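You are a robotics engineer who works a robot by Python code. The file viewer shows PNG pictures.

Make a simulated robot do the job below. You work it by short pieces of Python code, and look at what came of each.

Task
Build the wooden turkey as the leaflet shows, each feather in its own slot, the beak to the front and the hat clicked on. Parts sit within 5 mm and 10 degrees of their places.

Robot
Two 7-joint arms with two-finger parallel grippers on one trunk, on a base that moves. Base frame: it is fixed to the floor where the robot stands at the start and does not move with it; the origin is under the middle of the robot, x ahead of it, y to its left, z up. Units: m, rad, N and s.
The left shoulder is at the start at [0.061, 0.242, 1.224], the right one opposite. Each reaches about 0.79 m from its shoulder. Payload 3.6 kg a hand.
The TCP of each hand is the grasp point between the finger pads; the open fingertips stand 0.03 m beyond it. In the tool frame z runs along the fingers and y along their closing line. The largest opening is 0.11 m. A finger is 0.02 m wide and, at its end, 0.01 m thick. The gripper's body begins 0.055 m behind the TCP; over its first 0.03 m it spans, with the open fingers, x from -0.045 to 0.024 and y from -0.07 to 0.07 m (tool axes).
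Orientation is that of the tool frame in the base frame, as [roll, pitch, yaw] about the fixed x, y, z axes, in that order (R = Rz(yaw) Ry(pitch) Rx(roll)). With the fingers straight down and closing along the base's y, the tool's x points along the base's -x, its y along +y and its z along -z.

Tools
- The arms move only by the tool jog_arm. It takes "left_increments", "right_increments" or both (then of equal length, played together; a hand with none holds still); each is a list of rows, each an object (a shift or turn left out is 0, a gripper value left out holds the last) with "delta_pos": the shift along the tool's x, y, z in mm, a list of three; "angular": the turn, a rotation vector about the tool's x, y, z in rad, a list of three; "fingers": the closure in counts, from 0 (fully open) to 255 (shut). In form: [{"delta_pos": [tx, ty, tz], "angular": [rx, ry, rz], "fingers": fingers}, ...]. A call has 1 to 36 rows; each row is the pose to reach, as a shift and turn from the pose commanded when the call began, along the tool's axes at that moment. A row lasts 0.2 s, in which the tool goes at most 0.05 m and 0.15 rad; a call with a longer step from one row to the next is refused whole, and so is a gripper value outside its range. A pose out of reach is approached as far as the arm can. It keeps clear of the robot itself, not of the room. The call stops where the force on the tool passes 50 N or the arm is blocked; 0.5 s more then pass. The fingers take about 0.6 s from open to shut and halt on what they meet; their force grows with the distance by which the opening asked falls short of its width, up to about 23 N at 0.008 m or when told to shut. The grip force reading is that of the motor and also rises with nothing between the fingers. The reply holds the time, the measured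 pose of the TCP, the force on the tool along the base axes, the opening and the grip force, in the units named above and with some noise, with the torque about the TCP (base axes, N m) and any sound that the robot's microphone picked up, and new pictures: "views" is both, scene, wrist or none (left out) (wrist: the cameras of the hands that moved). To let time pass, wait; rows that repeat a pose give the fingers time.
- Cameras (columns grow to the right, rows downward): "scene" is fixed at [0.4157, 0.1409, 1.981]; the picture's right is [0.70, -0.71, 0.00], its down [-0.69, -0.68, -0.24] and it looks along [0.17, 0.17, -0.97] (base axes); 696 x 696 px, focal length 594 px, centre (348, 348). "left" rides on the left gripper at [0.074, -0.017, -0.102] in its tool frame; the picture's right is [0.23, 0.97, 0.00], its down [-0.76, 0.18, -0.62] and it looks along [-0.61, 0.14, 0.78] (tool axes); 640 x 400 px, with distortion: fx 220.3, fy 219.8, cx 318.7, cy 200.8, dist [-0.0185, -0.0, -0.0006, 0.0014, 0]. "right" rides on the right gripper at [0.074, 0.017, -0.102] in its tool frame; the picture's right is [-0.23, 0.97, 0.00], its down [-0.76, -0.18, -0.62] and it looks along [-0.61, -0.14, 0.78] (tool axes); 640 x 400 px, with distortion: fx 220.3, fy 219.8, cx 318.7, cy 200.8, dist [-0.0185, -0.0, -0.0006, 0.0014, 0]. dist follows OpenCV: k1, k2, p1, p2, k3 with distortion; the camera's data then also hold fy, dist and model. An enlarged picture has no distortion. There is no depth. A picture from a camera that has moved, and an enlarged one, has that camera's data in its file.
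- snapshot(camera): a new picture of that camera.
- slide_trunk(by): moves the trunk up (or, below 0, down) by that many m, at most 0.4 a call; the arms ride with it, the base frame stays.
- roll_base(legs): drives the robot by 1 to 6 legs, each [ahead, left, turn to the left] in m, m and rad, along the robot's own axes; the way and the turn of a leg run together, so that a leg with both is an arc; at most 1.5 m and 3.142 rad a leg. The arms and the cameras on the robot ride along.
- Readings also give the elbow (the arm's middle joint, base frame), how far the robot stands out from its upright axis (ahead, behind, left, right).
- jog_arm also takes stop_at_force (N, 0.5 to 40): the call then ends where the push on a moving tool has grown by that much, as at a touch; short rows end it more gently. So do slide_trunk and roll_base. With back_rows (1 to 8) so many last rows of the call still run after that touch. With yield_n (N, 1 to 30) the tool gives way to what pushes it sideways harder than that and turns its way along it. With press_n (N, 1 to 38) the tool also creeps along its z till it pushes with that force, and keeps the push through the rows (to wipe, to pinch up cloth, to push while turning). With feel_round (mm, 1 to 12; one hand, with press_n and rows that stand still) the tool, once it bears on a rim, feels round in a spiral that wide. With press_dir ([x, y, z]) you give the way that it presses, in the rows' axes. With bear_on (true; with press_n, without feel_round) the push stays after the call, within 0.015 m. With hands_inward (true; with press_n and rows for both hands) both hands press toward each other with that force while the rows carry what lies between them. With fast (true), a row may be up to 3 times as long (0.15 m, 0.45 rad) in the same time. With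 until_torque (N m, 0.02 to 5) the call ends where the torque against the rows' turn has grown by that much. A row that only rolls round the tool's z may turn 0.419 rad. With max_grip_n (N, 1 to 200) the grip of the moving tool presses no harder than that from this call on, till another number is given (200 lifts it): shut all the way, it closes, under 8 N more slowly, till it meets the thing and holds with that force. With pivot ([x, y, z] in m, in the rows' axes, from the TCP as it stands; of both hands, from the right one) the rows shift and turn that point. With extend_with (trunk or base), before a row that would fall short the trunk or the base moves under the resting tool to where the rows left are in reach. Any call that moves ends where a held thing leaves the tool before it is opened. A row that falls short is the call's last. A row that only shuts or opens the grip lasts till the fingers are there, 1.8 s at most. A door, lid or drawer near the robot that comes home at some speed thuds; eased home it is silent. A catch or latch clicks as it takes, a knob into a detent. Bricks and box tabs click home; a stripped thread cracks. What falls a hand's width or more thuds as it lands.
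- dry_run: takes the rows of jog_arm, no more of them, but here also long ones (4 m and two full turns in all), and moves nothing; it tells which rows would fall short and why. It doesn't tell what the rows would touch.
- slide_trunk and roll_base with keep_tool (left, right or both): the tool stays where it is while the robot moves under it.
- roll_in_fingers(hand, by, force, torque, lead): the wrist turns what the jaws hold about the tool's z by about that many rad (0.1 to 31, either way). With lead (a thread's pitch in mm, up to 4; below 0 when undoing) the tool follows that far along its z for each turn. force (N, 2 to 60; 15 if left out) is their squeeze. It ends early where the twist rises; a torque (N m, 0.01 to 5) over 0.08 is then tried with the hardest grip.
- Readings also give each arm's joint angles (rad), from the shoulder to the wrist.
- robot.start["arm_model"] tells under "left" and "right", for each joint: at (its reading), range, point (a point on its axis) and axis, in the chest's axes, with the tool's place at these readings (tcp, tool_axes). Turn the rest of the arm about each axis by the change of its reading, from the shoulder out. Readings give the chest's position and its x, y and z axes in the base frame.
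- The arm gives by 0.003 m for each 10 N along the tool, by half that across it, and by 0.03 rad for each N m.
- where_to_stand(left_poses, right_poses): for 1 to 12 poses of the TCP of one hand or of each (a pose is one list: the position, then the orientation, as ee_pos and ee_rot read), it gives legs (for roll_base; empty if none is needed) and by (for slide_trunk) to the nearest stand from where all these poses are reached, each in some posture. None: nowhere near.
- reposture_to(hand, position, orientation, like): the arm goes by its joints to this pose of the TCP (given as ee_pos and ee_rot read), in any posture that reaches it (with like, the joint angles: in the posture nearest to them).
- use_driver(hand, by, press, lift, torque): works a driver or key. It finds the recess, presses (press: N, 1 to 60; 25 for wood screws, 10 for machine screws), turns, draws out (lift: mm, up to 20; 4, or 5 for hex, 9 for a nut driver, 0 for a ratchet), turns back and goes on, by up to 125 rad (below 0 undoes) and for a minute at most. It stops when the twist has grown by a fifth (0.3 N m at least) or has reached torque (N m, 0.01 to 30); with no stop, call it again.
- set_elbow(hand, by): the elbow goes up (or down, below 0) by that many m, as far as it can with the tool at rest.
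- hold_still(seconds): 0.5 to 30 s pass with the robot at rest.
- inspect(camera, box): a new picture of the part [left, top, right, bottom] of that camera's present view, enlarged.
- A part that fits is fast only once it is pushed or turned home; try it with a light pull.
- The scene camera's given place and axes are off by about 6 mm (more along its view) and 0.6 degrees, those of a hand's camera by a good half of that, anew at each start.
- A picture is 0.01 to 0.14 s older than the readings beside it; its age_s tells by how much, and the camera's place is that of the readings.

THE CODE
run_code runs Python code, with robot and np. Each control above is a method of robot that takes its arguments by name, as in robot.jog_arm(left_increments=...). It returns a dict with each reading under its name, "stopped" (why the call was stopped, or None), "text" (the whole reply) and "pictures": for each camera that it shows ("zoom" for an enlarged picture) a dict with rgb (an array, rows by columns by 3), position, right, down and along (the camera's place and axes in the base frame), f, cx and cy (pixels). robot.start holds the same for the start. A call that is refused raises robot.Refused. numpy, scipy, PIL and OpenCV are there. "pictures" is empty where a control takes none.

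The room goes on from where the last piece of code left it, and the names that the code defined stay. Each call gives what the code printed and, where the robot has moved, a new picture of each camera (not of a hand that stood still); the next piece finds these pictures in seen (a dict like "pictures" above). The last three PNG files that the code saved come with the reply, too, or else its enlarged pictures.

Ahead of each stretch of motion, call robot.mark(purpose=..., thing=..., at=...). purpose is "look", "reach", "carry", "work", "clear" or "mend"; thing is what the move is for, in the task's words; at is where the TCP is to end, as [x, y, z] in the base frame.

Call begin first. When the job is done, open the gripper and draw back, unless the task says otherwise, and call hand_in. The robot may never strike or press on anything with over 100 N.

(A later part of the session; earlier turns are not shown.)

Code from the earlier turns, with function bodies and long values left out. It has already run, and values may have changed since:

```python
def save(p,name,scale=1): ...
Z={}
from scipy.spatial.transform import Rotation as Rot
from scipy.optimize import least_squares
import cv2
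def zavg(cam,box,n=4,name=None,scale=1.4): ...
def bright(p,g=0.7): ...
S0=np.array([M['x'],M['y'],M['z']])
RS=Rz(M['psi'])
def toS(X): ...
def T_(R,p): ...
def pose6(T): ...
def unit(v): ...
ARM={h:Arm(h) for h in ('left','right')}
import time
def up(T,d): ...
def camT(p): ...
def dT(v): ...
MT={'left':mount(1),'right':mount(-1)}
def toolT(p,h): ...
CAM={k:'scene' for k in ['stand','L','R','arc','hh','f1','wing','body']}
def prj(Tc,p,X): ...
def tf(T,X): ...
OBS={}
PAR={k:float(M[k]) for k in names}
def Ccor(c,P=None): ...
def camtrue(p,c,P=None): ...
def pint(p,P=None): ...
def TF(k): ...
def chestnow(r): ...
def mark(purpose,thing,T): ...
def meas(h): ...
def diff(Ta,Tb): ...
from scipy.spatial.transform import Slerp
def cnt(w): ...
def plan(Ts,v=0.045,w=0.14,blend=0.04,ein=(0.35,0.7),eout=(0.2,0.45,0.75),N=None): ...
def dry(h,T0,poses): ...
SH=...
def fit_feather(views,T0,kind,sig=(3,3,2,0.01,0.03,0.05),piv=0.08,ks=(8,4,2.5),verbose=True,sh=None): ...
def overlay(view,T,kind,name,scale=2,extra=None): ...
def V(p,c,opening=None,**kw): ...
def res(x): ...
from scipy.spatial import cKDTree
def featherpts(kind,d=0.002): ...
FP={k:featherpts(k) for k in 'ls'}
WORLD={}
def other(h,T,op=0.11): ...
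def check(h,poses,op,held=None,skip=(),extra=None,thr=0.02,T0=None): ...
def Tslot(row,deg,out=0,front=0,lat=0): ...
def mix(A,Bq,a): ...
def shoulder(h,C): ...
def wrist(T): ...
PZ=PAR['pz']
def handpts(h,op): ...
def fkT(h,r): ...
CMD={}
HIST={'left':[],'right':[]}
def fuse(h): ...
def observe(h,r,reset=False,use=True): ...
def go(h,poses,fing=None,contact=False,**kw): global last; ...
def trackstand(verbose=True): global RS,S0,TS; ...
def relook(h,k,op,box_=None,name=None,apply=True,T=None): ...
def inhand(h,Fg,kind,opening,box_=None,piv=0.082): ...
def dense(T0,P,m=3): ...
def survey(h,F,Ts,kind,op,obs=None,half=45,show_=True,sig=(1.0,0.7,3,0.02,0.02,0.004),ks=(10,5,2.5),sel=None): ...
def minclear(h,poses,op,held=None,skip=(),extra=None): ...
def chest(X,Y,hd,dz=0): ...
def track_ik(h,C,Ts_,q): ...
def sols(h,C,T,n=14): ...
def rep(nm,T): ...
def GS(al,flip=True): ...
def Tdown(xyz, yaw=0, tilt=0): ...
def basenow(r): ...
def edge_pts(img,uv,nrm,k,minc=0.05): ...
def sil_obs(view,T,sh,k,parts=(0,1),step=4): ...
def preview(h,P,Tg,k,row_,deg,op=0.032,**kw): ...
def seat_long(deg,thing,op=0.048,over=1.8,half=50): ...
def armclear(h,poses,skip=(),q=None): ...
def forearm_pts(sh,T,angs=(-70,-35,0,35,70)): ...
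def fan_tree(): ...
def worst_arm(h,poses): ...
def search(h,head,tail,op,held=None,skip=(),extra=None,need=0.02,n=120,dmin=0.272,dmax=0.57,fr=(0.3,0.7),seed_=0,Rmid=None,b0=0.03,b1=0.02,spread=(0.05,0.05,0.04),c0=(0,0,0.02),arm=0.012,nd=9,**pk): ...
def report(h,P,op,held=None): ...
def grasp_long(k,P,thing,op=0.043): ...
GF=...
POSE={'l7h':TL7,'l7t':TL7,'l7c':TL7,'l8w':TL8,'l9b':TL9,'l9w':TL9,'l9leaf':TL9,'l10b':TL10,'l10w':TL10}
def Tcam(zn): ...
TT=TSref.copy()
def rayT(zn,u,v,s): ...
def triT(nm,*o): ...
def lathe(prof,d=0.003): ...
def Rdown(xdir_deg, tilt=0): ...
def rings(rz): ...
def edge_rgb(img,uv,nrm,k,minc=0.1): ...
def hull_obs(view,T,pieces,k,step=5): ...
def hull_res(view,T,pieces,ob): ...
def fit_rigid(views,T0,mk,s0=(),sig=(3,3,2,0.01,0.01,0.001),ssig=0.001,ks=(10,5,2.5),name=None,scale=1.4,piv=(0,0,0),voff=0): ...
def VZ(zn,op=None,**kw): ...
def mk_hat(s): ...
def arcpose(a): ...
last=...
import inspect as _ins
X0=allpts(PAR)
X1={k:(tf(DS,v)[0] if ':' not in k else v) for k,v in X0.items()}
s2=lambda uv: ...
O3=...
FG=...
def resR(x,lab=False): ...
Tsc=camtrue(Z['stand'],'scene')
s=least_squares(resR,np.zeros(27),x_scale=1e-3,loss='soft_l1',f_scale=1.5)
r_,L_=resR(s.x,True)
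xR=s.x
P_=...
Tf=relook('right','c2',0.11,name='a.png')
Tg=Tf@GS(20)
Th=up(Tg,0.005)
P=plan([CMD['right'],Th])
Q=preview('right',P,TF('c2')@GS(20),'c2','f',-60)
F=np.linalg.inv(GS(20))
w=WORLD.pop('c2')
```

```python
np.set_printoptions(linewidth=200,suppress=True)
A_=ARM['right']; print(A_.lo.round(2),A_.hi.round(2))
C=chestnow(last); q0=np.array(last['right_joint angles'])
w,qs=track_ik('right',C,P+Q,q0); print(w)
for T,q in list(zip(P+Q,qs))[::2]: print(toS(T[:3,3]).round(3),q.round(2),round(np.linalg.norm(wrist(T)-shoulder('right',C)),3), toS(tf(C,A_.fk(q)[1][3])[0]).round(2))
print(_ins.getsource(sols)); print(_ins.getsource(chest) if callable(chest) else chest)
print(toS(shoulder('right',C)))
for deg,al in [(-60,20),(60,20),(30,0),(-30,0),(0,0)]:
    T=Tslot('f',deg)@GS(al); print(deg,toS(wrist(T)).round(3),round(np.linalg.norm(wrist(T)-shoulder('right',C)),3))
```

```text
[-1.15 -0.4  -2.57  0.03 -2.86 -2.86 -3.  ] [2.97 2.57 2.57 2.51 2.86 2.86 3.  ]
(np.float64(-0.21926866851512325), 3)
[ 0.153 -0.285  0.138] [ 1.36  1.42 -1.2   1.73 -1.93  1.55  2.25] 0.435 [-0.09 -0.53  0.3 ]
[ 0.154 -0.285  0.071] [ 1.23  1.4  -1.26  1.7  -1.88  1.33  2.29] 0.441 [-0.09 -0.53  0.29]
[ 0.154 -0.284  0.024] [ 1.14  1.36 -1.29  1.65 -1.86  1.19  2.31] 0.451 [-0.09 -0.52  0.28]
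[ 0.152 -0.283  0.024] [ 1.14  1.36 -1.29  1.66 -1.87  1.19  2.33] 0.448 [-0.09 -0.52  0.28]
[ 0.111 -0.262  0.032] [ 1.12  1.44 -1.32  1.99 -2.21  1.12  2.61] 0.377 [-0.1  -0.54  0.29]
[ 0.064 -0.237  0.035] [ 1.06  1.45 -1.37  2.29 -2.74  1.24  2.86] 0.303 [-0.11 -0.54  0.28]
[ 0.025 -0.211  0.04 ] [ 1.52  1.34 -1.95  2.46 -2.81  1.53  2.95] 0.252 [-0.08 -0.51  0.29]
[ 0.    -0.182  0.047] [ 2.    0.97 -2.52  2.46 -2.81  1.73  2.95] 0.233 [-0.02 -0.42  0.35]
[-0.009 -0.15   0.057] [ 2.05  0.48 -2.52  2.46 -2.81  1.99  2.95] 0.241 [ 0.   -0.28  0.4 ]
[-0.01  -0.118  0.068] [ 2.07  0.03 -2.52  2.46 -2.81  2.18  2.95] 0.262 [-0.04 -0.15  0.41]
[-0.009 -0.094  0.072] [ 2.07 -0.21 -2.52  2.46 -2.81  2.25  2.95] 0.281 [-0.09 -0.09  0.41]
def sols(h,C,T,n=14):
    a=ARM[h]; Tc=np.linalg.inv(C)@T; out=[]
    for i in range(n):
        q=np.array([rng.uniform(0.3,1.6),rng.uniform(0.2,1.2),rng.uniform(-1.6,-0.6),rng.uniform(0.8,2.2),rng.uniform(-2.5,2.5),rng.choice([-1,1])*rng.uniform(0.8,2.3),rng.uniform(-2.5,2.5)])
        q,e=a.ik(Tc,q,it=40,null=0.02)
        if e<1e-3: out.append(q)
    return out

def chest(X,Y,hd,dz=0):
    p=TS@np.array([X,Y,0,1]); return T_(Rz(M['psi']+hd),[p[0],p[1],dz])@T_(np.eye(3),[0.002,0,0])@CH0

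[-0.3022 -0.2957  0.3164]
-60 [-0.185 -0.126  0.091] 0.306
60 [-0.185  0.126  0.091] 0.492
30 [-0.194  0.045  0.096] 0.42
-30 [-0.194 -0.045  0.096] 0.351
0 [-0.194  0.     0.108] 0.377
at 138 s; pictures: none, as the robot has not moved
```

```python
def allsols(h,C,T,n=40):
    S=sols(h,C,T,n); out=[]
    for q in S:
        el=toS(tf(C,ARM[h].fk(q)[1][3])[0]); out.append((q,el))
    out.sort(key=lambda o:(np.sign(o[0][5]),o[1][2])); return out
for deg,al in [(-60,20),(0,0),(60,20)]:
    T=Tslot('f',deg,0.0195)@GS(al); print(deg)
    for q,el in allsols('right',C,T,24): print('  ',q.round(2),el.round(2))
```

```text
-60
   [ 0.08  0.57 -0.78  2.34 -0.46 -1.49 -0.44] [-0.22 -0.42  0.04]
   [ 0.3   0.71 -1.03  2.34 -0.31 -1.73 -0.18] [-0.16 -0.43  0.07]
   [ 0.34  0.73 -1.08  2.34 -0.29 -1.77 -0.14] [-0.15 -0.43  0.08]
   [ 0.47  0.77 -1.21  2.34 -0.21 -1.88 -0.02] [-0.13 -0.43  0.09]
   [ 0.47  0.77 -1.22  2.34 -0.2  -1.88 -0.01] [-0.12 -0.43  0.09]
   [ 0.54  0.79 -1.3   2.34 -0.16 -1.94  0.05] [-0.11 -0.42  0.1 ]
   [ 0.65  0.81 -1.42  2.34 -0.08 -2.02  0.16] [-0.09 -0.42  0.12]
   [ 0.71  0.81 -1.48  2.34 -0.04 -2.07  0.22] [-0.09 -0.41  0.12]
   [ 0.73  0.81 -1.5   2.34 -0.02 -2.08  0.23] [-0.08 -0.41  0.13]
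   [ 0.81  0.81 -1.59  2.34  0.04 -2.14  0.32] [-0.07 -0.41  0.14]
   [ 0.87  0.81 -1.65  2.34  0.09 -2.19  0.38] [-0.06 -0.4   0.14]
   [ 1.35  0.68 -2.18  2.34  0.61 -2.59  1.01] [-0.01 -0.34  0.22]
   [-0.06  0.42 -0.61  2.34  1.88  1.29  1.77] [-0.27 -0.41  0.03]
   [ 0.02  0.52 -0.72  2.34  1.84  1.42  1.81] [-0.24 -0.42  0.04]
   [ 0.14  0.62 -0.85  2.34  1.8   1.57  1.86] [-0.2  -0.43  0.05]
   [ 0.67  0.81 -1.44  2.34  1.71  2.03  1.96] [-0.09 -0.42  0.12]
   [ 0.67  0.81 -1.44  2.34  1.71  2.04  1.96] [-0.09 -0.42  0.12]
   [ 0.68  0.81 -1.45  2.34  1.71  2.04  1.96] [-0.09 -0.42  0.12]
   [ 0.68  0.81 -1.45  2.34  1.71  2.05  1.96] [-0.09 -0.42  0.12]
   [ 0.97  0.8  -1.76  2.34  1.68  2.26  2.  ] [-0.05 -0.39  0.16]
0
   [ 0.27  0.06 -0.83  2.03 -0.79 -1.71 -1.57] [-0.24 -0.26  0.01]
   [ 0.31  0.09 -0.88  2.03 -0.72 -1.79 -1.52] [-0.23 -0.26  0.01]
   [ 0.35  0.13 -0.92  2.03 -0.66 -1.86 -1.47] [-0.21 -0.27  0.02]
   [ 0.42  0.17 -0.98  2.03 -0.55 -1.98 -1.38] [-0.19 -0.27  0.02]
   [ 0.64  0.28 -1.21  2.03 -0.17 -2.35 -1.04] [-0.13 -0.27  0.06]
   [ 0.72  0.31 -1.28  2.03 -0.01 -2.48 -0.9 ] [-0.11 -0.27  0.07]
   [ 0.73  0.31 -1.3   2.03  0.03 -2.52 -0.86] [-0.11 -0.27  0.07]
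   [ 0.79  0.33 -1.36  2.03  0.17 -2.63 -0.73] [-0.09 -0.27  0.08]
   [ 0.85  0.34 -1.42  2.03  0.34 -2.76 -0.57] [-0.08 -0.27  0.09]
   [ 0.87  0.34 -1.44  2.03  0.4  -2.81 -0.51] [-0.08 -0.26  0.1 ]
   [ 0.87  0.34 -1.44  2.03  0.4  -2.81 -0.51] [-0.08 -0.26  0.1 ]
   [ 0.41  0.17 -0.97  2.03  1.29  1.96  0.47] [-0.2  -0.27  0.02]
   [ 0.52  0.23 -1.09  2.03  1.27  2.15  0.41] [-0.16 -0.27  0.04]
   [ 0.55  0.25 -1.12  2.03  1.26  2.2   0.4 ] [-0.15 -0.27  0.04]
   [ 0.6   0.27 -1.17  2.03  1.24  2.28  0.37] [-0.14 -0.27  0.05]
   [ 0.68  0.3  -1.24  2.03  1.21  2.41  0.33] [-0.12 -0.27  0.06]
   [ 0.73  0.31 -1.29  2.03  1.18  2.51  0.29] [-0.11 -0.27  0.07]
   [ 0.87  0.34 -1.43  2.03  1.05  2.8   0.13] [-0.08 -0.26  0.1 ]
   [ 0.87  0.34 -1.43  2.03  1.05  2.81  0.13] [-0.08 -0.26  0.1 ]
   [ 0.87  0.34 -1.43  2.03  1.04  2.81  0.13] [-0.08 -0.26  0.1 ]
60
   [ 0.62 -0.2  -1.    1.37 -0.21 -2.41 -1.92] [-0.2  -0.14  0.06]
   [ 0.64 -0.19 -1.02  1.37 -0.16 -2.45 -1.88] [-0.2  -0.14  0.06]
   [ 0.79 -0.12 -1.21  1.37  0.39 -2.81 -1.47] [-0.16 -0.14  0.08]
   [ 0.79 -0.12 -1.22  1.37  0.39 -2.81 -1.47] [-0.16 -0.14  0.08]
   [ 0.79 -0.12 -1.22  1.37  0.4  -2.81 -1.47] [-0.16 -0.14  0.08]
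   [ 1.63 -0.28 -2.28  1.37  2.1  -2.81 -0.44] [-0.09 -0.06  0.28]
   [ 0.44 -0.35 -0.74  1.37  1.04  2.01 -0.43] [-0.26 -0.13  0.05]
   [ 0.44 -0.35 -0.75  1.37  1.04  2.01 -0.43] [-0.26 -0.13  0.05]
   [ 0.61 -0.21 -0.99  1.37  1.1   2.39 -0.6 ] [-0.2  -0.14  0.06]
   [ 0.79 -0.12 -1.21  1.37  1.04  2.81 -0.82] [-0.16 -0.14  0.08]
at 138 s; pictures: none, as the robot has not moved
```

```python
print(np.round(A_.A,3)); print(np.round(A_.P,3)); print(A_.q0.round(2)); print([round(float(np.degrees(np.arccos(A_.A[i]@A_.A[i+1]))),1) for i in range(6)])
for j6 in (0,0.5,1,1.5,2,2.5,2.86):
    q=A_.q0.copy(); q[5]=j6; T,J,ps=A_.fk(q,True); print(j6,round(float(np.degrees(np.arccos(abs(J[3:,4]@T[:3,2]) if False else J[3:,4]@T[:3,2]))),1),end='; ')
print()
for k,al in [('c2',20),('c1',20),('g1',0),('g2',0),('c3',0)]:
    T=TF(k)@GS(al); print(k,round(np.linalg.norm(wrist(T)-shoulder('right',C)),3))
    S=allsols('right',C,T,30)
    for sg in(-1,1):
        s_=[o for o in S if np.sign(o[0][5])==sg]
        for q,el in s_[::max(1,len(s_)//3)]: print('  ',q.round(2),el.round(2))
```

```text
[[ 0.    -1.    -0.   ]
 [ 0.519  0.    -0.855]
 [ 0.841 -0.178  0.511]
 [-0.504  0.087  0.86 ]
 [ 0.221  0.975  0.03 ]
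 [-0.514  0.647 -0.562]
 [ 0.114  0.    -0.993]]
[[ 0.02  -0.174  0.   ]
 [ 0.02  -0.242  0.   ]
 [ 0.098 -0.258  0.048]
 [ 0.288 -0.269  0.16 ]
 [ 0.332 -0.185  0.178]
 [ 0.376  0.006  0.184]
 [ 0.382  0.006  0.129]]
[ 2.12  0.18 -1.66  1.54 -1.77  1.92 -2.42]
[90.0, 90.0, 90.0, 90.0, 60.0, 60.0]
0 0.0; 0.5 24.7; 1 49.1; 1.5 72.3; 2 93.5; 2.5 110.5; 2.86 118.0; 
c2 0.454
   [ 0.92 -0.09  1.06  1.63  0.73 -2.69 -0.62] [-0.1  -0.18  0.11]
   [ 0.59  1.24 -0.62  1.63  1.84 -1.38 -0.13] [-0.1  -0.52  0.22]
   [ 1.3   1.35 -1.52  1.63  1.94 -1.1  -0.21] [-0.08 -0.52  0.28]
   [ 2.08  1.24 -2.52  1.63  2.12 -0.81 -0.37] [-0.06 -0.5   0.34]
   [0.48 0.38 0.44 1.63 2.64 2.57 1.09] [-0.13 -0.35  0.06]
   [ 0.36  0.96 -0.1   1.63 -2.52  1.79  1.98] [-0.12 -0.49  0.15]
   [ 0.66  1.27 -0.72  1.63 -2.04  1.33  2.25] [-0.1  -0.52  0.23]
   [ 2.08  1.25 -2.51  1.63 -1.45  0.81  2.35] [-0.06 -0.5   0.34]
c1 0.572
   [ 1.08 -0.1   0.35  0.83  0.64 -1.99 -0.53] [-0.07 -0.15  0.16]
   [ 1.19  0.35 -0.83  0.84  1.6  -1.64 -0.27] [-0.02 -0.24  0.19]
   [ 1.52  0.44 -1.75  0.83  2.2  -1.2  -0.4 ] [ 0.   -0.25  0.26]
   [ 1.75  0.32 -2.41  0.83  2.81 -0.95 -0.68] [ 0.   -0.22  0.32]
   [1.05 0.04 0.02 0.83 2.81 1.96 1.46] [-0.06 -0.18  0.16]
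   [ 1.37  0.44 -1.36  0.84 -1.99  1.38  2.04] [-0.   -0.26  0.23]
   [ 1.67  0.38 -2.15  0.84 -1.15  1.03  2.04] [ 0.01 -0.24  0.3 ]
g1 0.494
   [ 0.83 -0.12  0.46  1.42  0.73 -2.7   1.06] [-0.12 -0.17  0.1 ]
   [ 0.88  0.64 -0.6   1.42  1.71 -2.28  1.6 ] [-0.05 -0.35  0.15]
   [ 1.36  0.86 -1.45  1.42  1.9  -1.7   1.47] [-0.01 -0.39  0.25]
   [ 1.98  0.65 -2.51  1.42  2.29 -1.04  1.16] [ 0.   -0.33  0.37]
   [ 0.8  -0.07  0.38  1.42  1.61  2.77  1.91] [-0.11 -0.18  0.09]
   [ 1.28  0.85 -1.32  1.42 -2.37  1.77 -2.75] [-0.01 -0.39  0.23]
   [ 1.36  0.86 -1.45  1.42 -2.28  1.7  -2.7 ] [-0.01 -0.39  0.25]
   [ 1.52  0.85 -1.7   1.42 -2.1   1.55 -2.63] [-0.   -0.38  0.28]
   [ 1.61  0.84 -1.85  1.42 -1.99  1.47 -2.59] [-0.   -0.38  0.29]
g2 0.491
   [ 0.96  0.02  0.98  1.44  0.24 -2.46  2.43] [-0.07 -0.21  0.12]
   [ 1.   -0.    1.04  1.43  0.13 -2.4   2.35] [-0.07 -0.2   0.13]
   [ 0.56  0.93 -0.21  1.44  1.73 -2.22 -2.94] [-0.09 -0.46  0.16]
   [ 0.54  0.72  0.06  1.43  2.81  2.51 -1.74] [-0.1  -0.42  0.12]
   [ 1.12  1.24 -1.21  1.44 -2.21  1.64 -0.92] [-0.07 -0.5   0.26]
   [ 1.42  1.26 -1.61  1.44 -2.05  1.51 -0.85] [-0.06 -0.49  0.28]
c3 0.589
   [ 1.11  0.75 -0.43  0.62  1.39 -1.95 -2.85] [-0.02 -0.37  0.21]
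   [ 1.18  0.82 -0.76  0.62  1.62 -1.85 -2.84] [-0.02 -0.39  0.22]
   [ 1.27  0.87 -1.08  0.62  1.82 -1.75 -2.86] [-0.01 -0.39  0.24]
   [ 1.51  0.89 -1.78  0.62  2.24 -1.53 -2.94] [-0.01 -0.39  0.27]
   [ 1.13  0.45  0.56  0.62  2.18  2.07 -1.35] [-0.01 -0.31  0.19]
   [ 1.07  0.63 -0.02  0.62  2.81  2.05 -1.15] [-0.02 -0.35  0.2 ]
   [ 1.4   0.89 -1.48  0.62 -2.05  1.62 -0.72] [-0.01 -0.39  0.26]
   [ 1.56  0.88 -1.94  0.62 -1.66  1.48 -0.69] [-0.01 -0.39  0.28]
at 138 s; pictures: none, as the robot has not moved
```

```python
Tg=Tf@GS(20)
for hz in (0.14,0.10):
    Th=up(Tg,hz); S=[o for o in allsols('right',C,Th,40) if o[0][5]<0 and o[0][2]<-0.3]
    for q,el in S[::max(1,len(S)//4)]:
        path=[C@A_.fk(q0+(q-q0)*a)[0] for a in np.linspace(0,1,15)]; X=np.array([toS(T[:3,3]) for T in path]); a,b=X[0],X[-1]
        u=np.clip((X-a)@(b-a)/max((b-a)@(b-a),1e-9),0,1); dev=np.linalg.norm(X-(a+u[:,None]*(b-a)),axis=1)
        print(hz,q.round(2),el.round(2),'dev %.3f'%dev.max(),X[dev.argmax()].round(2),'zmin %.3f'%X[:,2].min(),'clear',minclear('right',path,0.11).min().round(3))
```

```text
0.14 [ 0.72  1.22 -0.31  1.72  2.11 -1.97  0.21] [-0.09 -0.51  0.24] dev 0.264 [ 0.28 -0.22  0.37] zmin 0.151 clear 0.03
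0.14 [ 0.76  1.26 -0.39  1.72  2.12 -1.9   0.18] [-0.09 -0.51  0.25] dev 0.259 [ 0.28 -0.22  0.37] zmin 0.151 clear 0.03
0.14 [ 1.07  1.37 -0.82  1.72  2.14 -1.7   0.08] [-0.09 -0.53  0.29] dev 0.243 [ 0.27 -0.22  0.35] zmin 0.151 clear 0.03
0.14 [ 1.23  1.4  -1.01  1.72  2.15 -1.65  0.06] [-0.09 -0.53  0.3 ] dev 0.239 [ 0.27 -0.21  0.35] zmin 0.151 clear 0.03
0.14 [ 1.25  1.4  -1.04  1.72  2.15 -1.64  0.06] [-0.09 -0.53  0.3 ] dev 0.238 [ 0.27 -0.21  0.35] zmin 0.151 clear 0.03
0.14 [ 1.54  1.42 -1.37  1.72  2.17 -1.57  0.02] [-0.09 -0.53  0.31] dev 0.234 [ 0.26 -0.21  0.34] zmin 0.151 clear 0.03
0.1 [ 0.64  1.25 -0.37  1.71  2.02 -1.77  0.09] [-0.1  -0.52  0.24] dev 0.238 [ 0.27 -0.21  0.34] zmin 0.111 clear 0.03
0.1 [ 0.77  1.32 -0.57  1.71  2.04 -1.66  0.05] [-0.09 -0.52  0.26] dev 0.228 [ 0.27 -0.21  0.33] zmin 0.111 clear 0.03
0.1 [ 0.92  1.36 -0.77  1.71  2.05 -1.58  0.01] [-0.09 -0.53  0.27] dev 0.221 [ 0.26 -0.21  0.33] zmin 0.111 clear 0.03
0.1 [ 0.98  1.37 -0.85  1.71  2.06 -1.56  0.  ] [-0.09 -0.53  0.28] dev 0.219 [ 0.26 -0.21  0.32] zmin 0.111 clear 0.03
0.1 [ 1.32  1.41 -1.24  1.71  2.08 -1.46 -0.04] [-0.09 -0.53  0.3 ] dev 0.213 [ 0.26 -0.2   0.32] zmin 0.111 clear 0.03
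at 138 s; pictures: none, as the robot has not moved
```

```python
def lean(T,az,b):
    ax=TT[:3,:3]@np.array([np.sin(np.radians(az)),-np.cos(np.radians(az)),0]); T=T.copy(); T[:3,:3]=Rot.from_rotvec(ax*np.radians(b)).as_matrix()@T[:3,:3]; return T
qn=np.array([1.2,1.4,-1.15,1.72,2.1,-1.4,0.])
for hz in (0.11,0.09):
  for b in (0,10,20):
    Th=lean(up(Tg,hz),40,b); q,e=A_.ik(np.linalg.inv(C)@Th,qn,null=0)
    path=[C@A_.fk(q0+(q-q0)*a)[0] for a in np.linspace(0,1,21)]; X=np.array([toS(T[:3,3]) for T in path]); a,b_=X[0],X[-1]
    u=np.clip((X-a)@(b_-a)/max((b_-a)@(b_-a),1e-9),0,1); dev=np.linalg.norm(X-(a+u[:,None]*(b_-a)),axis=1)
    print(hz,b,q.round(2),(RS.T@Th[:3,2]).round(2),'dev %.3f'%dev.max(),X[dev.argmax()].round(2),'zmin %.3f'%X[:,2].min(),'clear',minclear('right',path,0.11).min().round(3))
q=A_.ik(np.linalg.inv(C)@Tg,qn,null=0)[0]
w,qs=track_ik('right',C,Q,q); print(w)
for T,q in list(zip(Q,qs))[::2]: print(toS(T[:3,3]).round(3),q.round(2),round(np.linalg.norm(wrist(T)-shoulder('right',C)),3), toS(tf(C,A_.fk(q)[1][3])[0]).round(2))
```

```text
0.11 0 [ 1.25  1.41 -1.13  1.71  2.1  -1.52 -0.01] [ 0.12  0.32 -0.94] dev 0.220 [ 0.26 -0.21  0.33] zmin 0.121 clear 0.03
0.11 10 [ 1.17  1.51 -1.12  1.81  2.01 -1.21 -0.16] [ 0.24  0.42 -0.87] dev 0.199 [ 0.23 -0.2   0.31] zmin 0.121 clear 0.03
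0.11 20 [ 1.09  1.6  -1.14  1.88  1.94 -0.88 -0.33] [ 0.35  0.52 -0.78] dev 0.177 [ 0.2 -0.2  0.3] zmin 0.121 clear 0.03
0.09 0 [ 1.21  1.4  -1.15  1.71  2.06 -1.45 -0.04] [ 0.12  0.32 -0.94] dev 0.208 [ 0.26 -0.2   0.31] zmin 0.101 clear 0.029
0.09 10 [ 1.13  1.5  -1.14  1.8   1.97 -1.14 -0.19] [ 0.24  0.42 -0.87] dev 0.187 [ 0.23 -0.2   0.3 ] zmin 0.101 clear 0.03
0.09 20 [ 1.05  1.58 -1.16  1.86  1.91 -0.81 -0.36] [ 0.35  0.52 -0.78] dev 0.166 [ 0.19 -0.19  0.28] zmin 0.101 clear 0.03
(np.float64(-0.04021681085554877), 4)
[ 0.152 -0.283  0.024] [ 1.07  1.36 -1.21  1.66  1.92 -1.21 -0.16] 0.448 [-0.09 -0.52  0.27]
[ 0.111 -0.262  0.032] [ 1.05  1.44 -1.24  1.99  1.54 -1.13  0.07] 0.377 [-0.1  -0.54  0.28]
[ 0.064 -0.237  0.035] [ 0.99  1.45 -1.29  2.29  1.09 -1.24  0.39] 0.303 [-0.11 -0.54  0.28]
[ 0.025 -0.211  0.04 ] [ 0.91  1.35 -1.35  2.46  0.79 -1.56  0.62] 0.252 [-0.1  -0.52  0.25]
[ 0.    -0.182  0.047] [ 0.83  1.18 -1.41  2.46  0.6  -1.92  0.69] 0.233 [-0.08 -0.49  0.21]
[-0.009 -0.15   0.057] [ 0.78  1.02 -1.47  2.46  0.41 -2.14  0.61] 0.241 [-0.08 -0.46  0.17]
[-0.01  -0.118  0.068] [ 0.81  0.9  -1.57  2.44  0.19 -2.19  0.46] 0.262 [-0.07 -0.43  0.15]
[-0.009 -0.094  0.072] [ 0.85  0.84 -1.64  2.37  0.07 -2.18  0.36] 0.281 [-0.07 -0.41  0.14]
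at 138 s; pictures: none, as the robot has not moved
```

```python
from scipy.interpolate import BSpline
MATZ=-0.0195
def spl(Ts_,n):
    Rm=mix(Ts_[0],Ts_[-1],0.5)[:3,:3] if RMID[0] is None else RMID[0]
    V_=np.array([np.r_[T[:3,3],cv2.Rodrigues(Rm.T@T[:3,:3])[0].ravel()] for T in Ts_]); return V_,Rm
RMID=[None]
def basis(m,n):
    k=min(2,m-1); t=np.r_[[0]*k,np.linspace(0,1,m-k+1),[1]*k]; return BSpline(t,np.eye(m),k)(np.linspace(0,1,n))
def retime(Pp,Rr,v=0.045,w=0.14,ein=(0.35,0.7),eout=(0.2,0.45,0.75)):
    dp=np.linalg.norm(np.diff(Pp,axis=0),axis=1); dr=(Rr[:-1].inv()*Rr[1:]).magnitude(); s=np.r_[0,np.cumsum(np.maximum(dp/v,dr/w)+1e-9)]
    prof=lambda n:np.array([min([1.0]+([ein[i]] if i<len(ein) else [])+([eout[n-1-i]] if n-1-i<len(eout) else [])) for i in range(n)])
    n=1
    while prof(n).sum()<s[-1]: n+=1
    u=np.cumsum(prof(n)); u=np.minimum(u/u[-1]*s[-1],s[-1]); Rs_=Slerp(s,Rr)(u).as_matrix()
    return [T_(Rs_[i],[np.interp(x,s,Pp[:,j]) for j in range(3)]) for i,x in enumerate(u)]
def opt(h,head,tail,op,held=None,skip=(),need=0.018,nv=2,dmin=0.266,dmax=0.575,inits=((0,0,0.04),),Rmid=None,C=None,n=40,ramp=0.35,arm=0.015,verbose=True,**pk):
    C=chestnow(last) if C is None else C; sh=shoulder(h,C); ft=fan_tree(); oh='right' if h=='left' else 'left'
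    pts=np.concatenate([WORLD[k] for k in WORLD if k not in skip]+[other(oh,CMD[oh],0.04)]); pts=pts[np.unique(np.round(pts/0.003).astype(int),axis=0,return_index=True)[1]]; tree=cKDTree(pts)
    Hp=np.concatenate(list(handpts(h,op).values())+([held] if held is not None else [])); Hp=Hp[np.unique(np.round(Hp/0.008).astype(int),axis=0,return_index=True)[1]]
    RMID[0]=Rmid; V0,Rm=spl(head+tail,0); RMID[0]=None; RmR=Rot.from_matrix(Rm); nh=len(head); m=len(V0)+nv; Bn=basis(m,n)
    lin=np.array([V0[nh-1]+(V0[nh]-V0[nh-1])*(i+1)/(nv+1) for i in range(nv)]).reshape(nv,6)
    def path(x,B_):
        Y_=B_@np.r_[V0[:nh],lin+x.reshape(nv,6)*[1,1,1,4,4,4],V0[nh:]]; return Y_[:,:3],RmR*Rot.from_rotvec(Y_[:,3:])
    def clr(Pp,Rr):
        X=np.einsum('nij,kj->nki',Rr.as_matrix(),Hp)+Pp[:,None,:]; d=tree.query(X.reshape(-1,3),distance_upper_bound=need+0.002,workers=-1)[0].reshape(len(Pp),-1).min(1)
        Xs=(X-S0)@RS; on=(Xs[...,0]>-.1)&(Xs[...,0]<.33)&(np.abs(Xs[...,1])<.49); return np.minimum(np.minimum(d,need+0.002),np.where(on,Xs[...,2]-MATZ,1).min(1))
    def res(x,info=False):
        Pp,Rr=path(x,Bn); dp=np.linalg.norm(np.diff(Pp,axis=0),axis=1); dr=(Rr[:-1].inv()*Rr[1:]).magnitude(); cl=clr(Pp,Rr)
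        s=np.r_[0,np.cumsum(dp+0.05*dr)]; lim=np.minimum(need,np.minimum(cl[0]+ramp*s,cl[-1]+ramp*(s[-1]-s)))
        Wp=Pp-0.19*Rr.as_matrix()[:,:,2]; dw=np.linalg.norm(Wp-sh,axis=1); dWp=np.linalg.norm(np.diff(Wp,axis=0),axis=1)
        ac=np.array([min(0.1,ft.query(forearm_pts(sh,T_(R_,p_),(-50,0,50)),distance_upper_bound=0.1)[0].min())-0.05 for R_,p_ in zip(Rr.as_matrix()[::3],Pp[::3])]) if arm else np.zeros(1)
        t=((dp/0.045)**4+(dr/0.14)**4+1e-12)**0.25
        if info: return 'rows %.1f L %.3f turn %.2f wrist %.3f..%.3f short %.4f arm %.3f'%(t.sum(),dp.sum(),dr.sum(),dw.min(),dw.max(),np.maximum(0,lim-cl).max(),ac.min())
        return np.r_[np.sqrt(t+0.5*dp/0.045+0.3*dr/0.14+0.2*dWp/0.045),250*np.maximum(0,lim-cl),200*np.maximum(0,min(dmin,dw[0],dw[-1])-dw),200*np.maximum(0,dw-max(dmax,dw[0],dw[-1])),200*np.maximum(0,min(arm or 0,ac[0],ac[-1])-ac),2*x]
    best=None
    for i0 in inits:
        i0=np.array(i0,float).reshape(-1,3); x=np.zeros((nv,6)); x[:,:3]=i0@RS.T; x=x.ravel()
        if nv: s=least_squares(res,x,diff_step=None,x_scale=0.02,max_nfev=25,jac=lambda x:np.array([(res(x+e*0.002)-res(x-e*0.002))/0.004 for e in np.eye(len(x))]).T,ftol=2e-3); x=s.x
        c=(res(x)**2).sum()
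        if verbose: print('opt %.1f'%c,res(x,True))
        if best is None or c<best[0]: best=(c,x)
    return retime(*path(best[1],basis(m,300)),**pk)
def carry2(h,E,F,row_,deg,op,kind='s',lift=0.03,out0=0.0195,out1=0.036,front1=0.005,**kw):
    Fi=np.linalg.inv(F); return opt(h,[E,up(E,lift)],[Tslot(row_,deg,out1,front1)@Fi,Tslot(row_,deg,out0)@Fi],op,held=tf(F,FP[kind]),**kw)
def trace(h,Ps,q,C=None,step=2):
    C=chestnow(last) if C is None else C; w,qs=track_ik(h,C,Ps,np.array(q)); print('worst margin',round(w[0],3),'joint',w[1],'rows',len(Ps))
    if step:
        for T,q in list(zip(Ps,qs))[::step]+[(Ps[-1],qs[-1])]: print('  ',toS(T[:3,3]).round(3),q.round(2),round(np.linalg.norm(wrist(T)-shoulder(h,C)),3))
    return qs[-1]
t0=time.time(); F=np.linalg.inv(GS(20))
Q=carry2('right',Tg,F,'f',-60,0.032,skip=['c2'],inits=[((0,-0.03,0.03),(-0.04,-0.07,0.0)),(0,0,0.1)]); print(time.time()-t0)
qg=A_.ik(np.linalg.inv(C)@Tg,qn,null=0)[0]; trace('right',Q,qg)
check('right',dense(Tg,Q,2),0.032,held=tf(F,FP['s']),skip=['c2'],thr=0.015)
```

```text
opt 25.4 rows 14.5 L 0.309 turn 1.95 wrist 0.264..0.455 short 0.0025 arm 0.050
opt 25.6 rows 15.0 L 0.334 turn 1.89 wrist 0.265..0.455 short 0.0011 arm 0.050
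68.29423713684082
worst margin 0.083 joint 4 rows 17
   [ 0.152 -0.284  0.025] [ 1.07  1.36 -1.21  1.67  1.9  -1.2  -0.17] 0.445
   [ 0.132 -0.277  0.04 ] [ 1.05  1.45 -1.22  1.9   1.65 -1.1  -0.13] 0.398
   [ 0.108 -0.269  0.041] [ 0.99  1.52 -1.25  2.11  1.26 -0.99 -0.05] 0.348
   [ 0.081 -0.254  0.04 ] [ 0.91  1.55 -1.31  2.28  0.74 -0.94  0.16] 0.304
   [ 0.052 -0.233  0.039] [ 0.8   1.53 -1.39  2.4   0.2  -1.03  0.43] 0.273
   [ 0.022 -0.206  0.039] [ 0.68  1.43 -1.47  2.43 -0.23 -1.23  0.58] 0.264
   [-0.005 -0.164  0.047] [ 0.61  1.23 -1.51  2.42 -0.38 -1.53  0.47] 0.266
   [-0.01  -0.113  0.068] [ 0.61  0.93 -1.42  2.41 -0.15 -1.91  0.21] 0.271
   [-0.006 -0.086  0.068] [ 0.62  0.8  -1.38  2.34 -0.1  -1.99  0.13] 0.289
   [-0.006 -0.086  0.068] [ 0.62  0.8  -1.38  2.34 -0.1  -1.99  0.13] 0.289
clear(34 rows) 0:fing-holder 15,fing-table 7,held-table 6 | 1:fing-table 14,held-table 13 | 22:fing-in-72 14 | 23:fing-in-72 14 | 24:fing-in-72 14,held-in-72 15 | 31:held-arcf 12 | 32:held-arcf 7 | 33:held-arcf 4
at 138 s; pictures: none, as the robot has not moved
```

```python
Th=lean(up(Tg,0.11),40,16); q,e=A_.ik(np.linalg.inv(C)@Th,qn,null=0); print(q.round(2),e)
mark('reach','cream feather',Tg)
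p6_=pose6(Th)
try:
    r=robot.reposture_to(hand='right',position=list(map(float,p6_[:3])),orientation=list(map(float,p6_[3:])),like=list(map(float,q))); last=r; print(r['text'])
    CMD['right']=Th.copy(); HIST['right']=[]; observe('right',r)
except robot.Refused as e: print('refused',e)
```

```text
[ 1.12  1.56 -1.13  1.85  1.97 -1.01 -0.26] 6.589157167176751e-09
time: 143.7
left_ee_pos: [0.3736, 0.544, 1.162]
left_ee_rot: [3.14, 0.439, 2.62]
left_contact_force: [0.6, 0.1, 0.3]
left_torque: [0.0, 0.0, -0.05]
left_opening: 0.0243
left_grip_force: 23.0
left_joint angles: [1.775, 0.716, -1.374, 1.485, 2.372, -1.747, 0.028]
left_elbow: [0.0249, 0.5544, 1.2551]
right_ee_pos: [0.7533, 0.0478, 1.0316]
right_ee_rot: [-2.982, 0.589, -1.56]
right_contact_force: [0.1, 1.4, -0.5]
right_torque: [0.02, 0.02, 0.01]
right_opening: 0.1104
right_grip_force: 0.0
right_joint angles: [1.1, 1.564, -1.112, 1.852, 1.97, -1.007, -0.262]
right_elbow: [0.5618, -0.2945, 1.2226]
trunk travel left (down, up): [-0.343, 0.42]
robot x, y, heading: [0.108, 0.0324, 0.783]
stands out: [0.605, 0.285, 0.496, 0.612]
chest position: [0.1341, 0.0602, 1.2293]
chest axes: [[0.7012, 0.7041, -0.112], [-0.7086, 0.7056, 0.0001], [0.0791, 0.0793, 0.9937]]
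   reading - estimate: ee [ 0.1 -0.5 -0.2  0.8  0.7  0.7] cam [-0.1  0.5  0.2 -0.8 -0.7 -0.7] fk [ 0.1  0.9 -0.4  0.3 -1.5 -2.7]
at 144 s; pictures: scene, right
```

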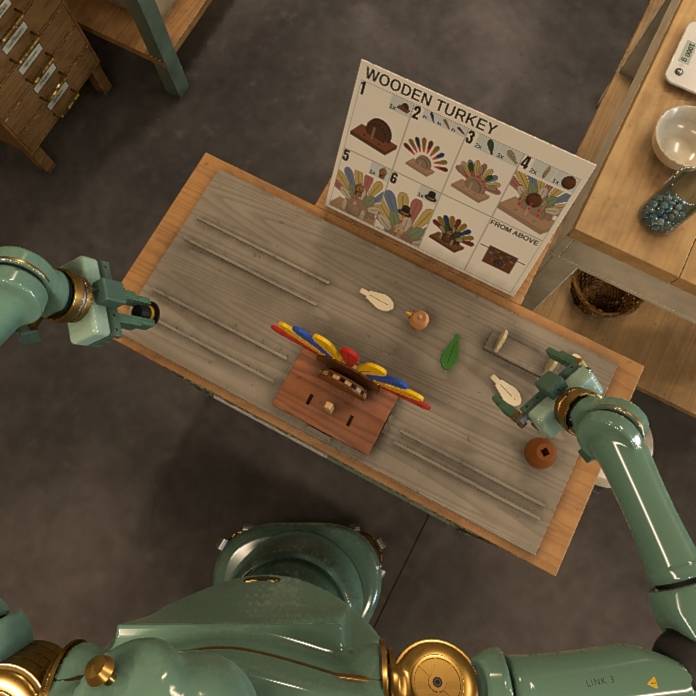

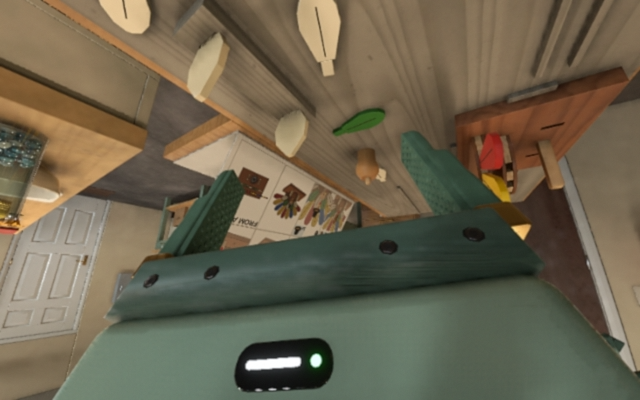

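```python
print(diff(Th,CMD['right']))
CMD['right']=mix(Th,CMD['right'],0.5); HIST['right']=[(CMD['right'].copy(),Th.copy(),2)]+[(CMD['right'].copy(),m,w) for a,m,w in HIST['right']]
def keep(zn,h,box_,n=3):
    Z[zn]=zavg(h,box_,n=n); CAM[zn]=h
    if h!='scene': POSE[zn]=CMD[h].copy()
    return Z[zn]
keep('r4w','right',[150,20,370,158]); keep('r4h','right',[320,120,427,187]); keep('r4s','right',[440,60,640,185])
Tg=Tf@GS(20); E=CMD['right']
P=opt('right',[E],[up(Tg,0.045),up(Tg,0.003)],0.043,skip=['c2'],nv=0)
check('right',dense(E,P,2),0.043,skip=['c2'],thr=0.012)
ok=dry('right',E,P+Q[1::2]+[Q[-1],Tslot('f',-60,-0.002)@GS(20),Tslot('f',-60,0.007,0.018)@GS(20)])
if ok:
    mark('reach','cream feather',Tg); r=go('right',P,{0:cnt(0.043)})
    Tf=relook('right','c2',0.043,box_=[225,125,415,245],name='a.png',T=Tf); print((np.linalg.inv(TT)@Tf)[:3,3]*1000,'to grasp',diff(CMD['right'],Tf@GS(20)))
```

```text
[ 0.6 -0.6  0.1 -2.1 -1.4  3.7]
opt 5.0 rows 2.8 L 0.107 turn 0.28 wrist 0.408..0.454 short 0.0000 arm 0.050
clear(12 rows) 8:fing-holder 11 | 9:fing-holder 9,fing-table 10 | 10:fing-holder 9,fing-table 7 | 11:fing-holder 9,fing-table 4
dry 17 every row is in reach
t 145.4 stop None pos [0.7512, 0.0485, 0.9253] F [0.7, -0.5, -0.6] Tq [-0.01, 0.04, 0.0] open 0.0429 grip 0.2 q [1.014, 1.342, -1.168, 1.634, 1.915, -1.197, -0.188]
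    ["right joints allow a turn about the tool's z of: [3.142, -2.793]"]
   F tool [ 0.6 -0.7  0.4]
   reading - estimate: ee [ 0.2  0.9 -0.5 -4.  -4.  -1.3] cam [-1.  -1.1  0.6 -1.6 -1.1 -1.6] fk [ 1.2  0.8  0.2 -2.7 -0.5 -2.7]
fit d(mm,mrad) [-0.09 -0.86  0.55  0.05  0.15 -1.21] sd [0.27 0.04 0.26 1.99 1.81 1.12] n [16] mad [0.24]
[ 165.9954 -252.1619  -14.7036] to grasp [1.1 0.8 2.3 0.9 0.6 2.1]
at 145 s; pictures: scene, right, a.png
```

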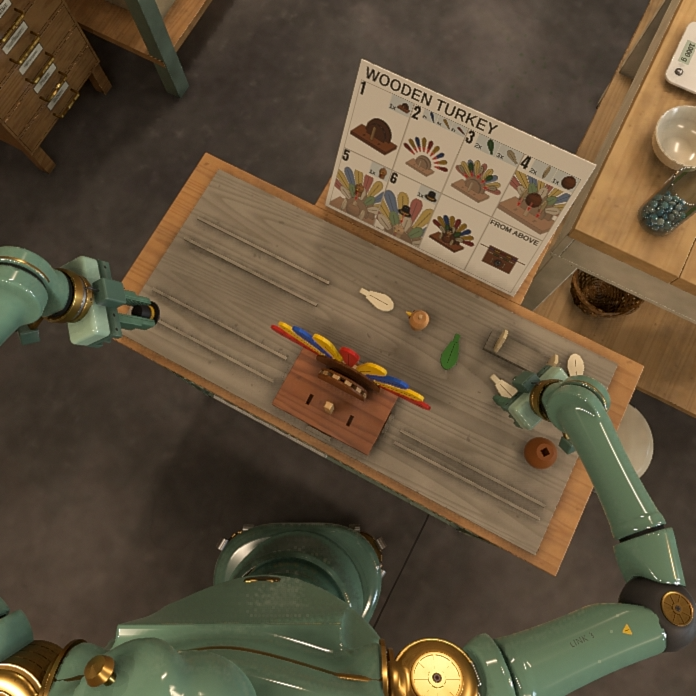

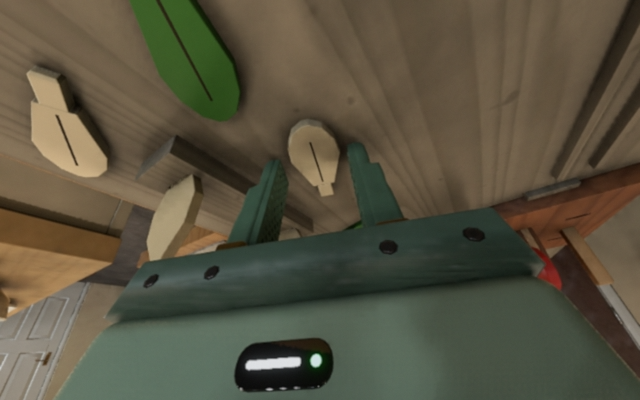

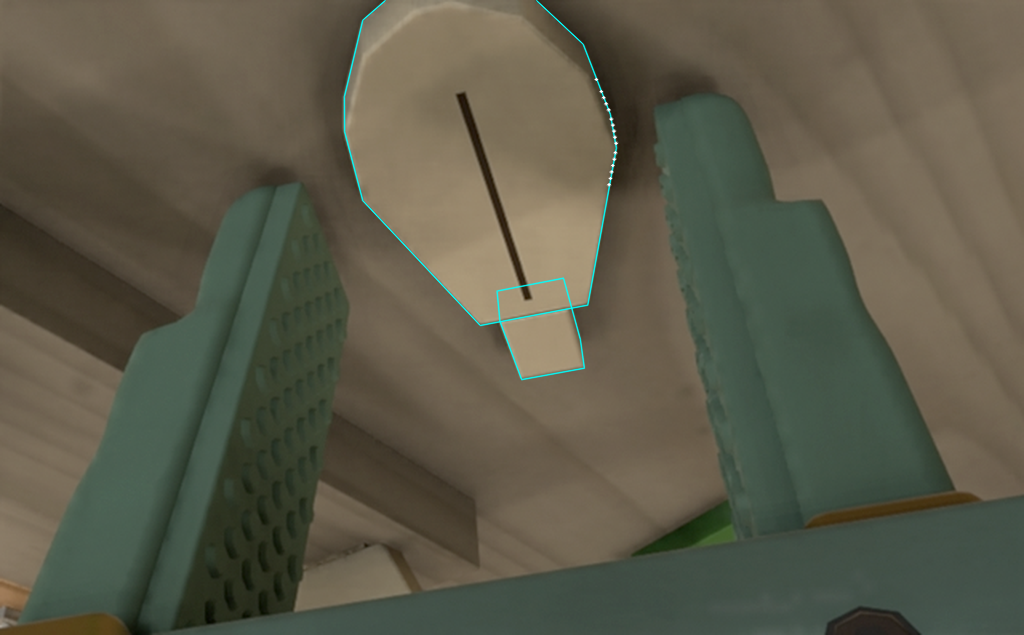

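```python
Tg=up(Tf@GS(20),-0.0003)
r=go('right',[Tg,Tg],{1:255}); del WORLD['c2']
BOXR=[225,115,415,235]
F=inhand('right',np.linalg.inv(CMD['right'])@Tf,'s',r['right_opening'],box_=BOXR,piv=0.03)
p=zavg('right',BOXR,n=2); v=V(p,'right',r['right_opening']); overlay(v,toolT(p,'right')@F,'s','a.png',1.6)
keep('r5w','right',[100,130,250,260]); keep('r5c','right',[10,50,210,175]); keep('r5g','right',[90,0,290,125])
```

```text
t 146.5 stop None pos [0.7513, 0.0486, 0.9237] F [-0.2, -1.3, 3.6] Tq [-0.02, 0.02, 0.01] open 0.0308 grip 23.3 q [1.012, 1.342, -1.169, 1.641, 1.902, -1.19, -0.171]
    ["right joints allow a turn about the tool's z of: [3.142, -2.793]"]
   F tool [-0.   0.1 -3.8]
   reading - estimate: ee [-0.4  0.1 -1.3  3.2  0.3  2.6] cam [-0.8 -0.6 -0.6  0.3  1.1  1.4] fk [-0.2  1.2 -1.4  2.  -1.2  2.8]
in-hand shift (mm,mm,mrad) [ 0.38  0.52 -6.24] ends [True, True]
at 147 s; pictures: scene, right, a.png
```

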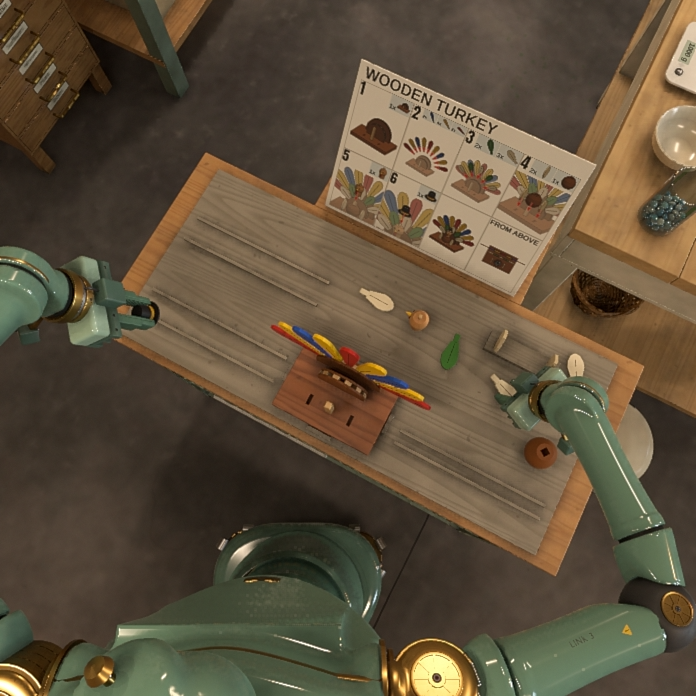

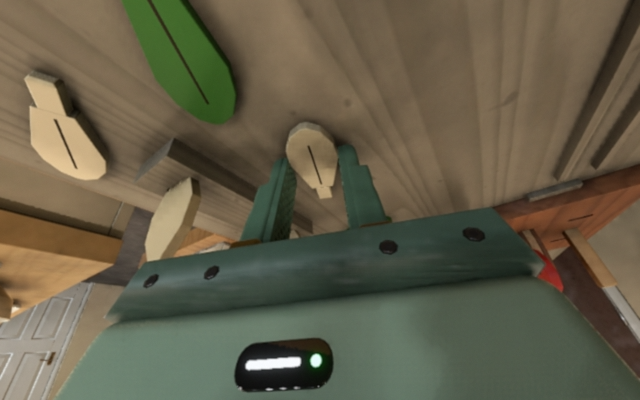

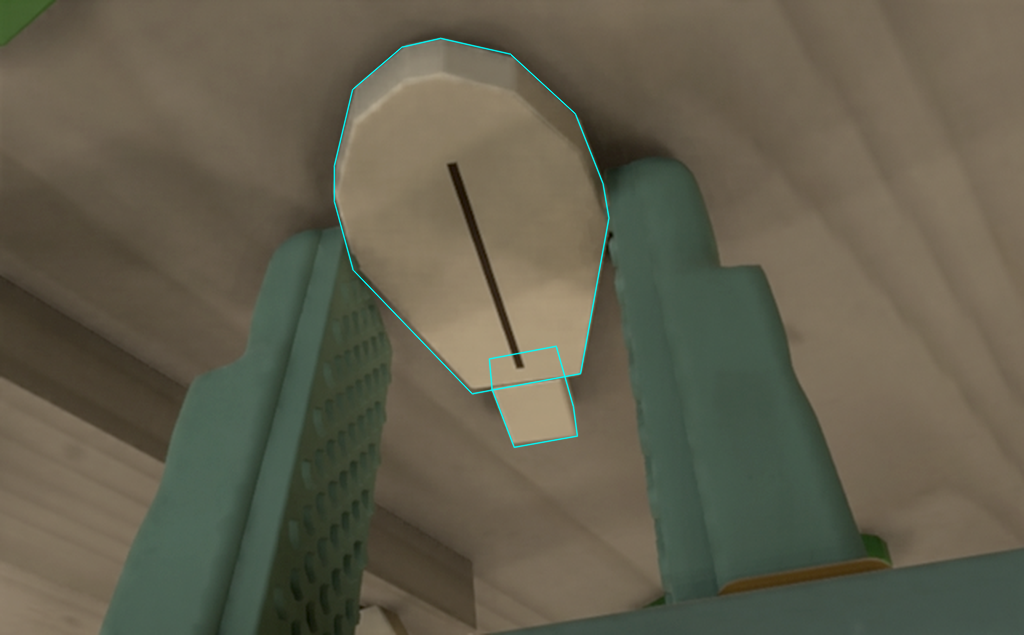

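```python
def inhand2(h,Fg,kind,op,box_=None,sig=(2,2,1.5,0.003,0.003,0.05),name=None,sil=True):
    p=zavg(h,box_ or BOXR,n=3); v=V(p,h,op,line=True,parts=(0,1) if sil else ()); v['Tc']=MT[h]@Ccor(h)
    F=fit_feather([v],Fg,kind,sig=sig,piv=0.03,ks=(6,3))
    if name: overlay(v,F,kind,name,1.6)
    print('vs plan',diff(np.linalg.inv(GS(20)),F)); return F
F1=inhand2('right',F,'s',0.0308,sil=False,name='a.png'); print(F1.round(4))
print(last['text'])
```

```text
fit d(mm,mrad) [-0.33  0.06 -0.32 -0.   -0.24  0.05] sd [0.47 0.08 0.44 3.   2.92 1.21] n [0] mad [None]
vs plan [ 0.1  0.7 -0.3 -0.3 -0.1 -5.6]
[[ 0.9396  0.0053 -0.3422 -0.0219]
 [ 0.0056 -1.     -0.0003 -0.0007]
 [-0.3421 -0.0016 -0.9396  0.0361]
 [ 0.      0.      0.      1.    ]]
time: 146.5
left_ee_pos: [0.3732, 0.5439, 1.162]
left_ee_rot: [3.14, 0.439, 2.62]
left_contact_force: [0.5, 0.1, -0.9]
left_torque: [0.04, 0.01, 0.01]
left_opening: 0.0243
left_grip_force: 23.3
left_joint angles: [1.775, 0.716, -1.374, 1.485, 2.372, -1.747, 0.028]
left_elbow: [0.0249, 0.5544, 1.2551]
right_ee_pos: [0.7513, 0.0486, 0.9237]
right_ee_rot: [-3.139, 0.349, -1.634]
right_contact_force: [-0.2, -1.3, 3.6]
right_torque: [-0.02, 0.02, 0.01]
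right_opening: 0.0308
right_grip_force: 23.3
right_joint angles: [1.012, 1.342, -1.169, 1.641, 1.902, -1.19, -0.171]
right_elbow: [0.5893, -0.247, 1.1763]
right joints allow a turn about the tool's z of: [3.142, -2.793]
trunk travel left (down, up): [-0.343, 0.42]
robot x, y, heading: [0.1079, 0.0324, 0.783]
stands out: [0.605, 0.285, 0.497, 0.601]
chest position: [0.1337, 0.0602, 1.2293]
chest axes: [[0.7013, 0.7041, -0.1118], [-0.7085, 0.7057, -0.0001], [0.0788, 0.0793, 0.9937]]
at 147 s; pictures: a.png
```

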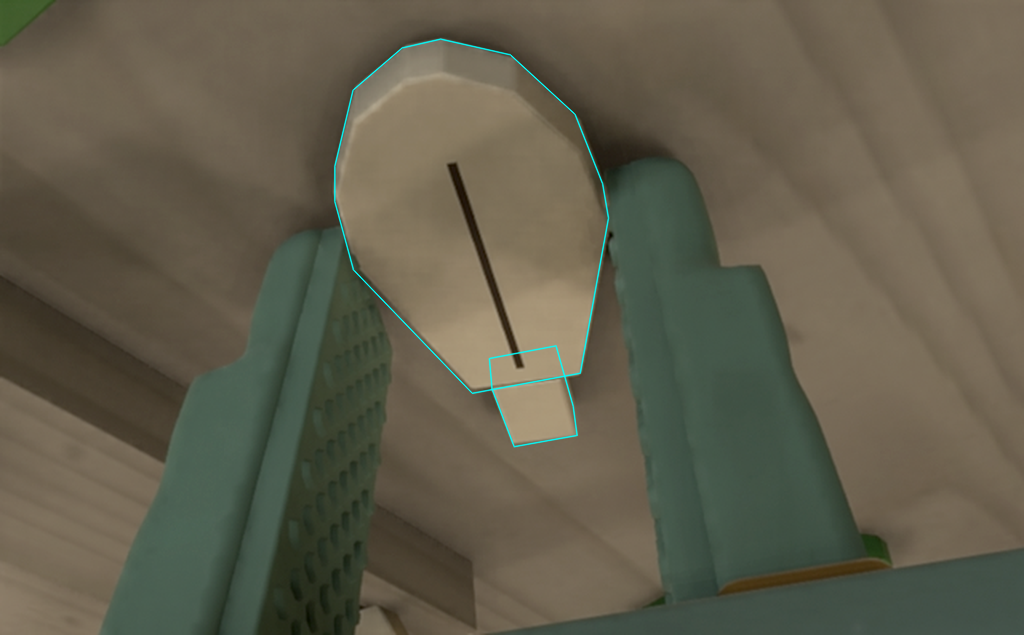

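```python
HIST['right']=HIST['right'][:-2]; fuse('right')
F=F1; E=CMD['right']; trackstand()
Q=carry2('right',E,F,'f',-60,0.032,inits=[((0,-0.03,0.03),(-0.04,-0.07,0.0))],out0=0.0205)
check('right',dense(E,Q,2),0.032,held=tf(F,FP['s']),thr=0.013); ok=dry('right',E,Q)
if ok:
    mark('carry','cream feather',Q[-1]); r=go('right',Q)
    F2=inhand2('right',F,'s',r['right_opening'],sil=False,name='a.png')
    Ts=Tslot('f',-60); Tw,_=survey('right',F2,Ts,'s',0.031,None,half=35)
```

```text
stand moved (mm,mm,mrad) [ 1.04  0.93 -0.24] n 10 mad 0.13
opt 23.0 rows 13.6 L 0.304 turn 1.84 wrist 0.266..0.454 short 0.0011 arm 0.050
clear(32 rows) 0:fing-table 8,held-table 7 | 11:fing-table 13 | 12:fing-table 12 | 13:fing-table 12 | 14:fing-table 12 | 15:fing-table 11 | 16:fing-table 11 | 17:fing-table 11 | 18:fing-table 12 | 29:held-arcf 13 | 30:held-arcf 9 | 31:held-arcf 4
dry 16 every row is in reach
t 150.7 stop None pos [0.5406, 0.1889, 0.9796] F [0.6, -0.2, 0.2] Tq [0.01, 0.01, 0.02] open 0.0307 grip 23.0 q [1.011, 0.798, -1.812, 2.342, 0.204, -2.293, 0.531]
    ["right joints allow a turn about the tool's z of: [4.189, -4.538]"]
   F tool [0.6 0.  0.3]
   reading - estimate: ee [ 0.4 -0.1 -0.2 -0.9 -2.2  1.5] cam [-0.5  0.2  0.4  0.7 -1.1  2. ] fk [-0.6 -0.4 -0.4  1.6 -0.7  3.4]
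fit d(mm,mrad) [-0.04  0.03 -0.34 -0.   -0.17  1.09] sd [0.47 0.08 0.44 3.   2.9  1.21] n [0] mad [None]
vs plan [ 0.1  0.7 -0.6 -0.3 -0.3 -4.5]
chain tenon(out,lat,front) [ 4.4   0.05 -0.32] rot [-0.1  0.1  0.8]
fit d(mm,mrad) [  0.2    0.13  -0.29 -75.62  -6.64  -3.5 ] sd [0.47 0.67 0.16 8.82 2.08 7.52] n [88] mad [0.46]
scene tenon(out,lat,front) [ 4.6   0.33 -0.92] rot [-75.8  -6.5  -2.7]
at 151 s; pictures: scene, right, a.png, ovs.png
```

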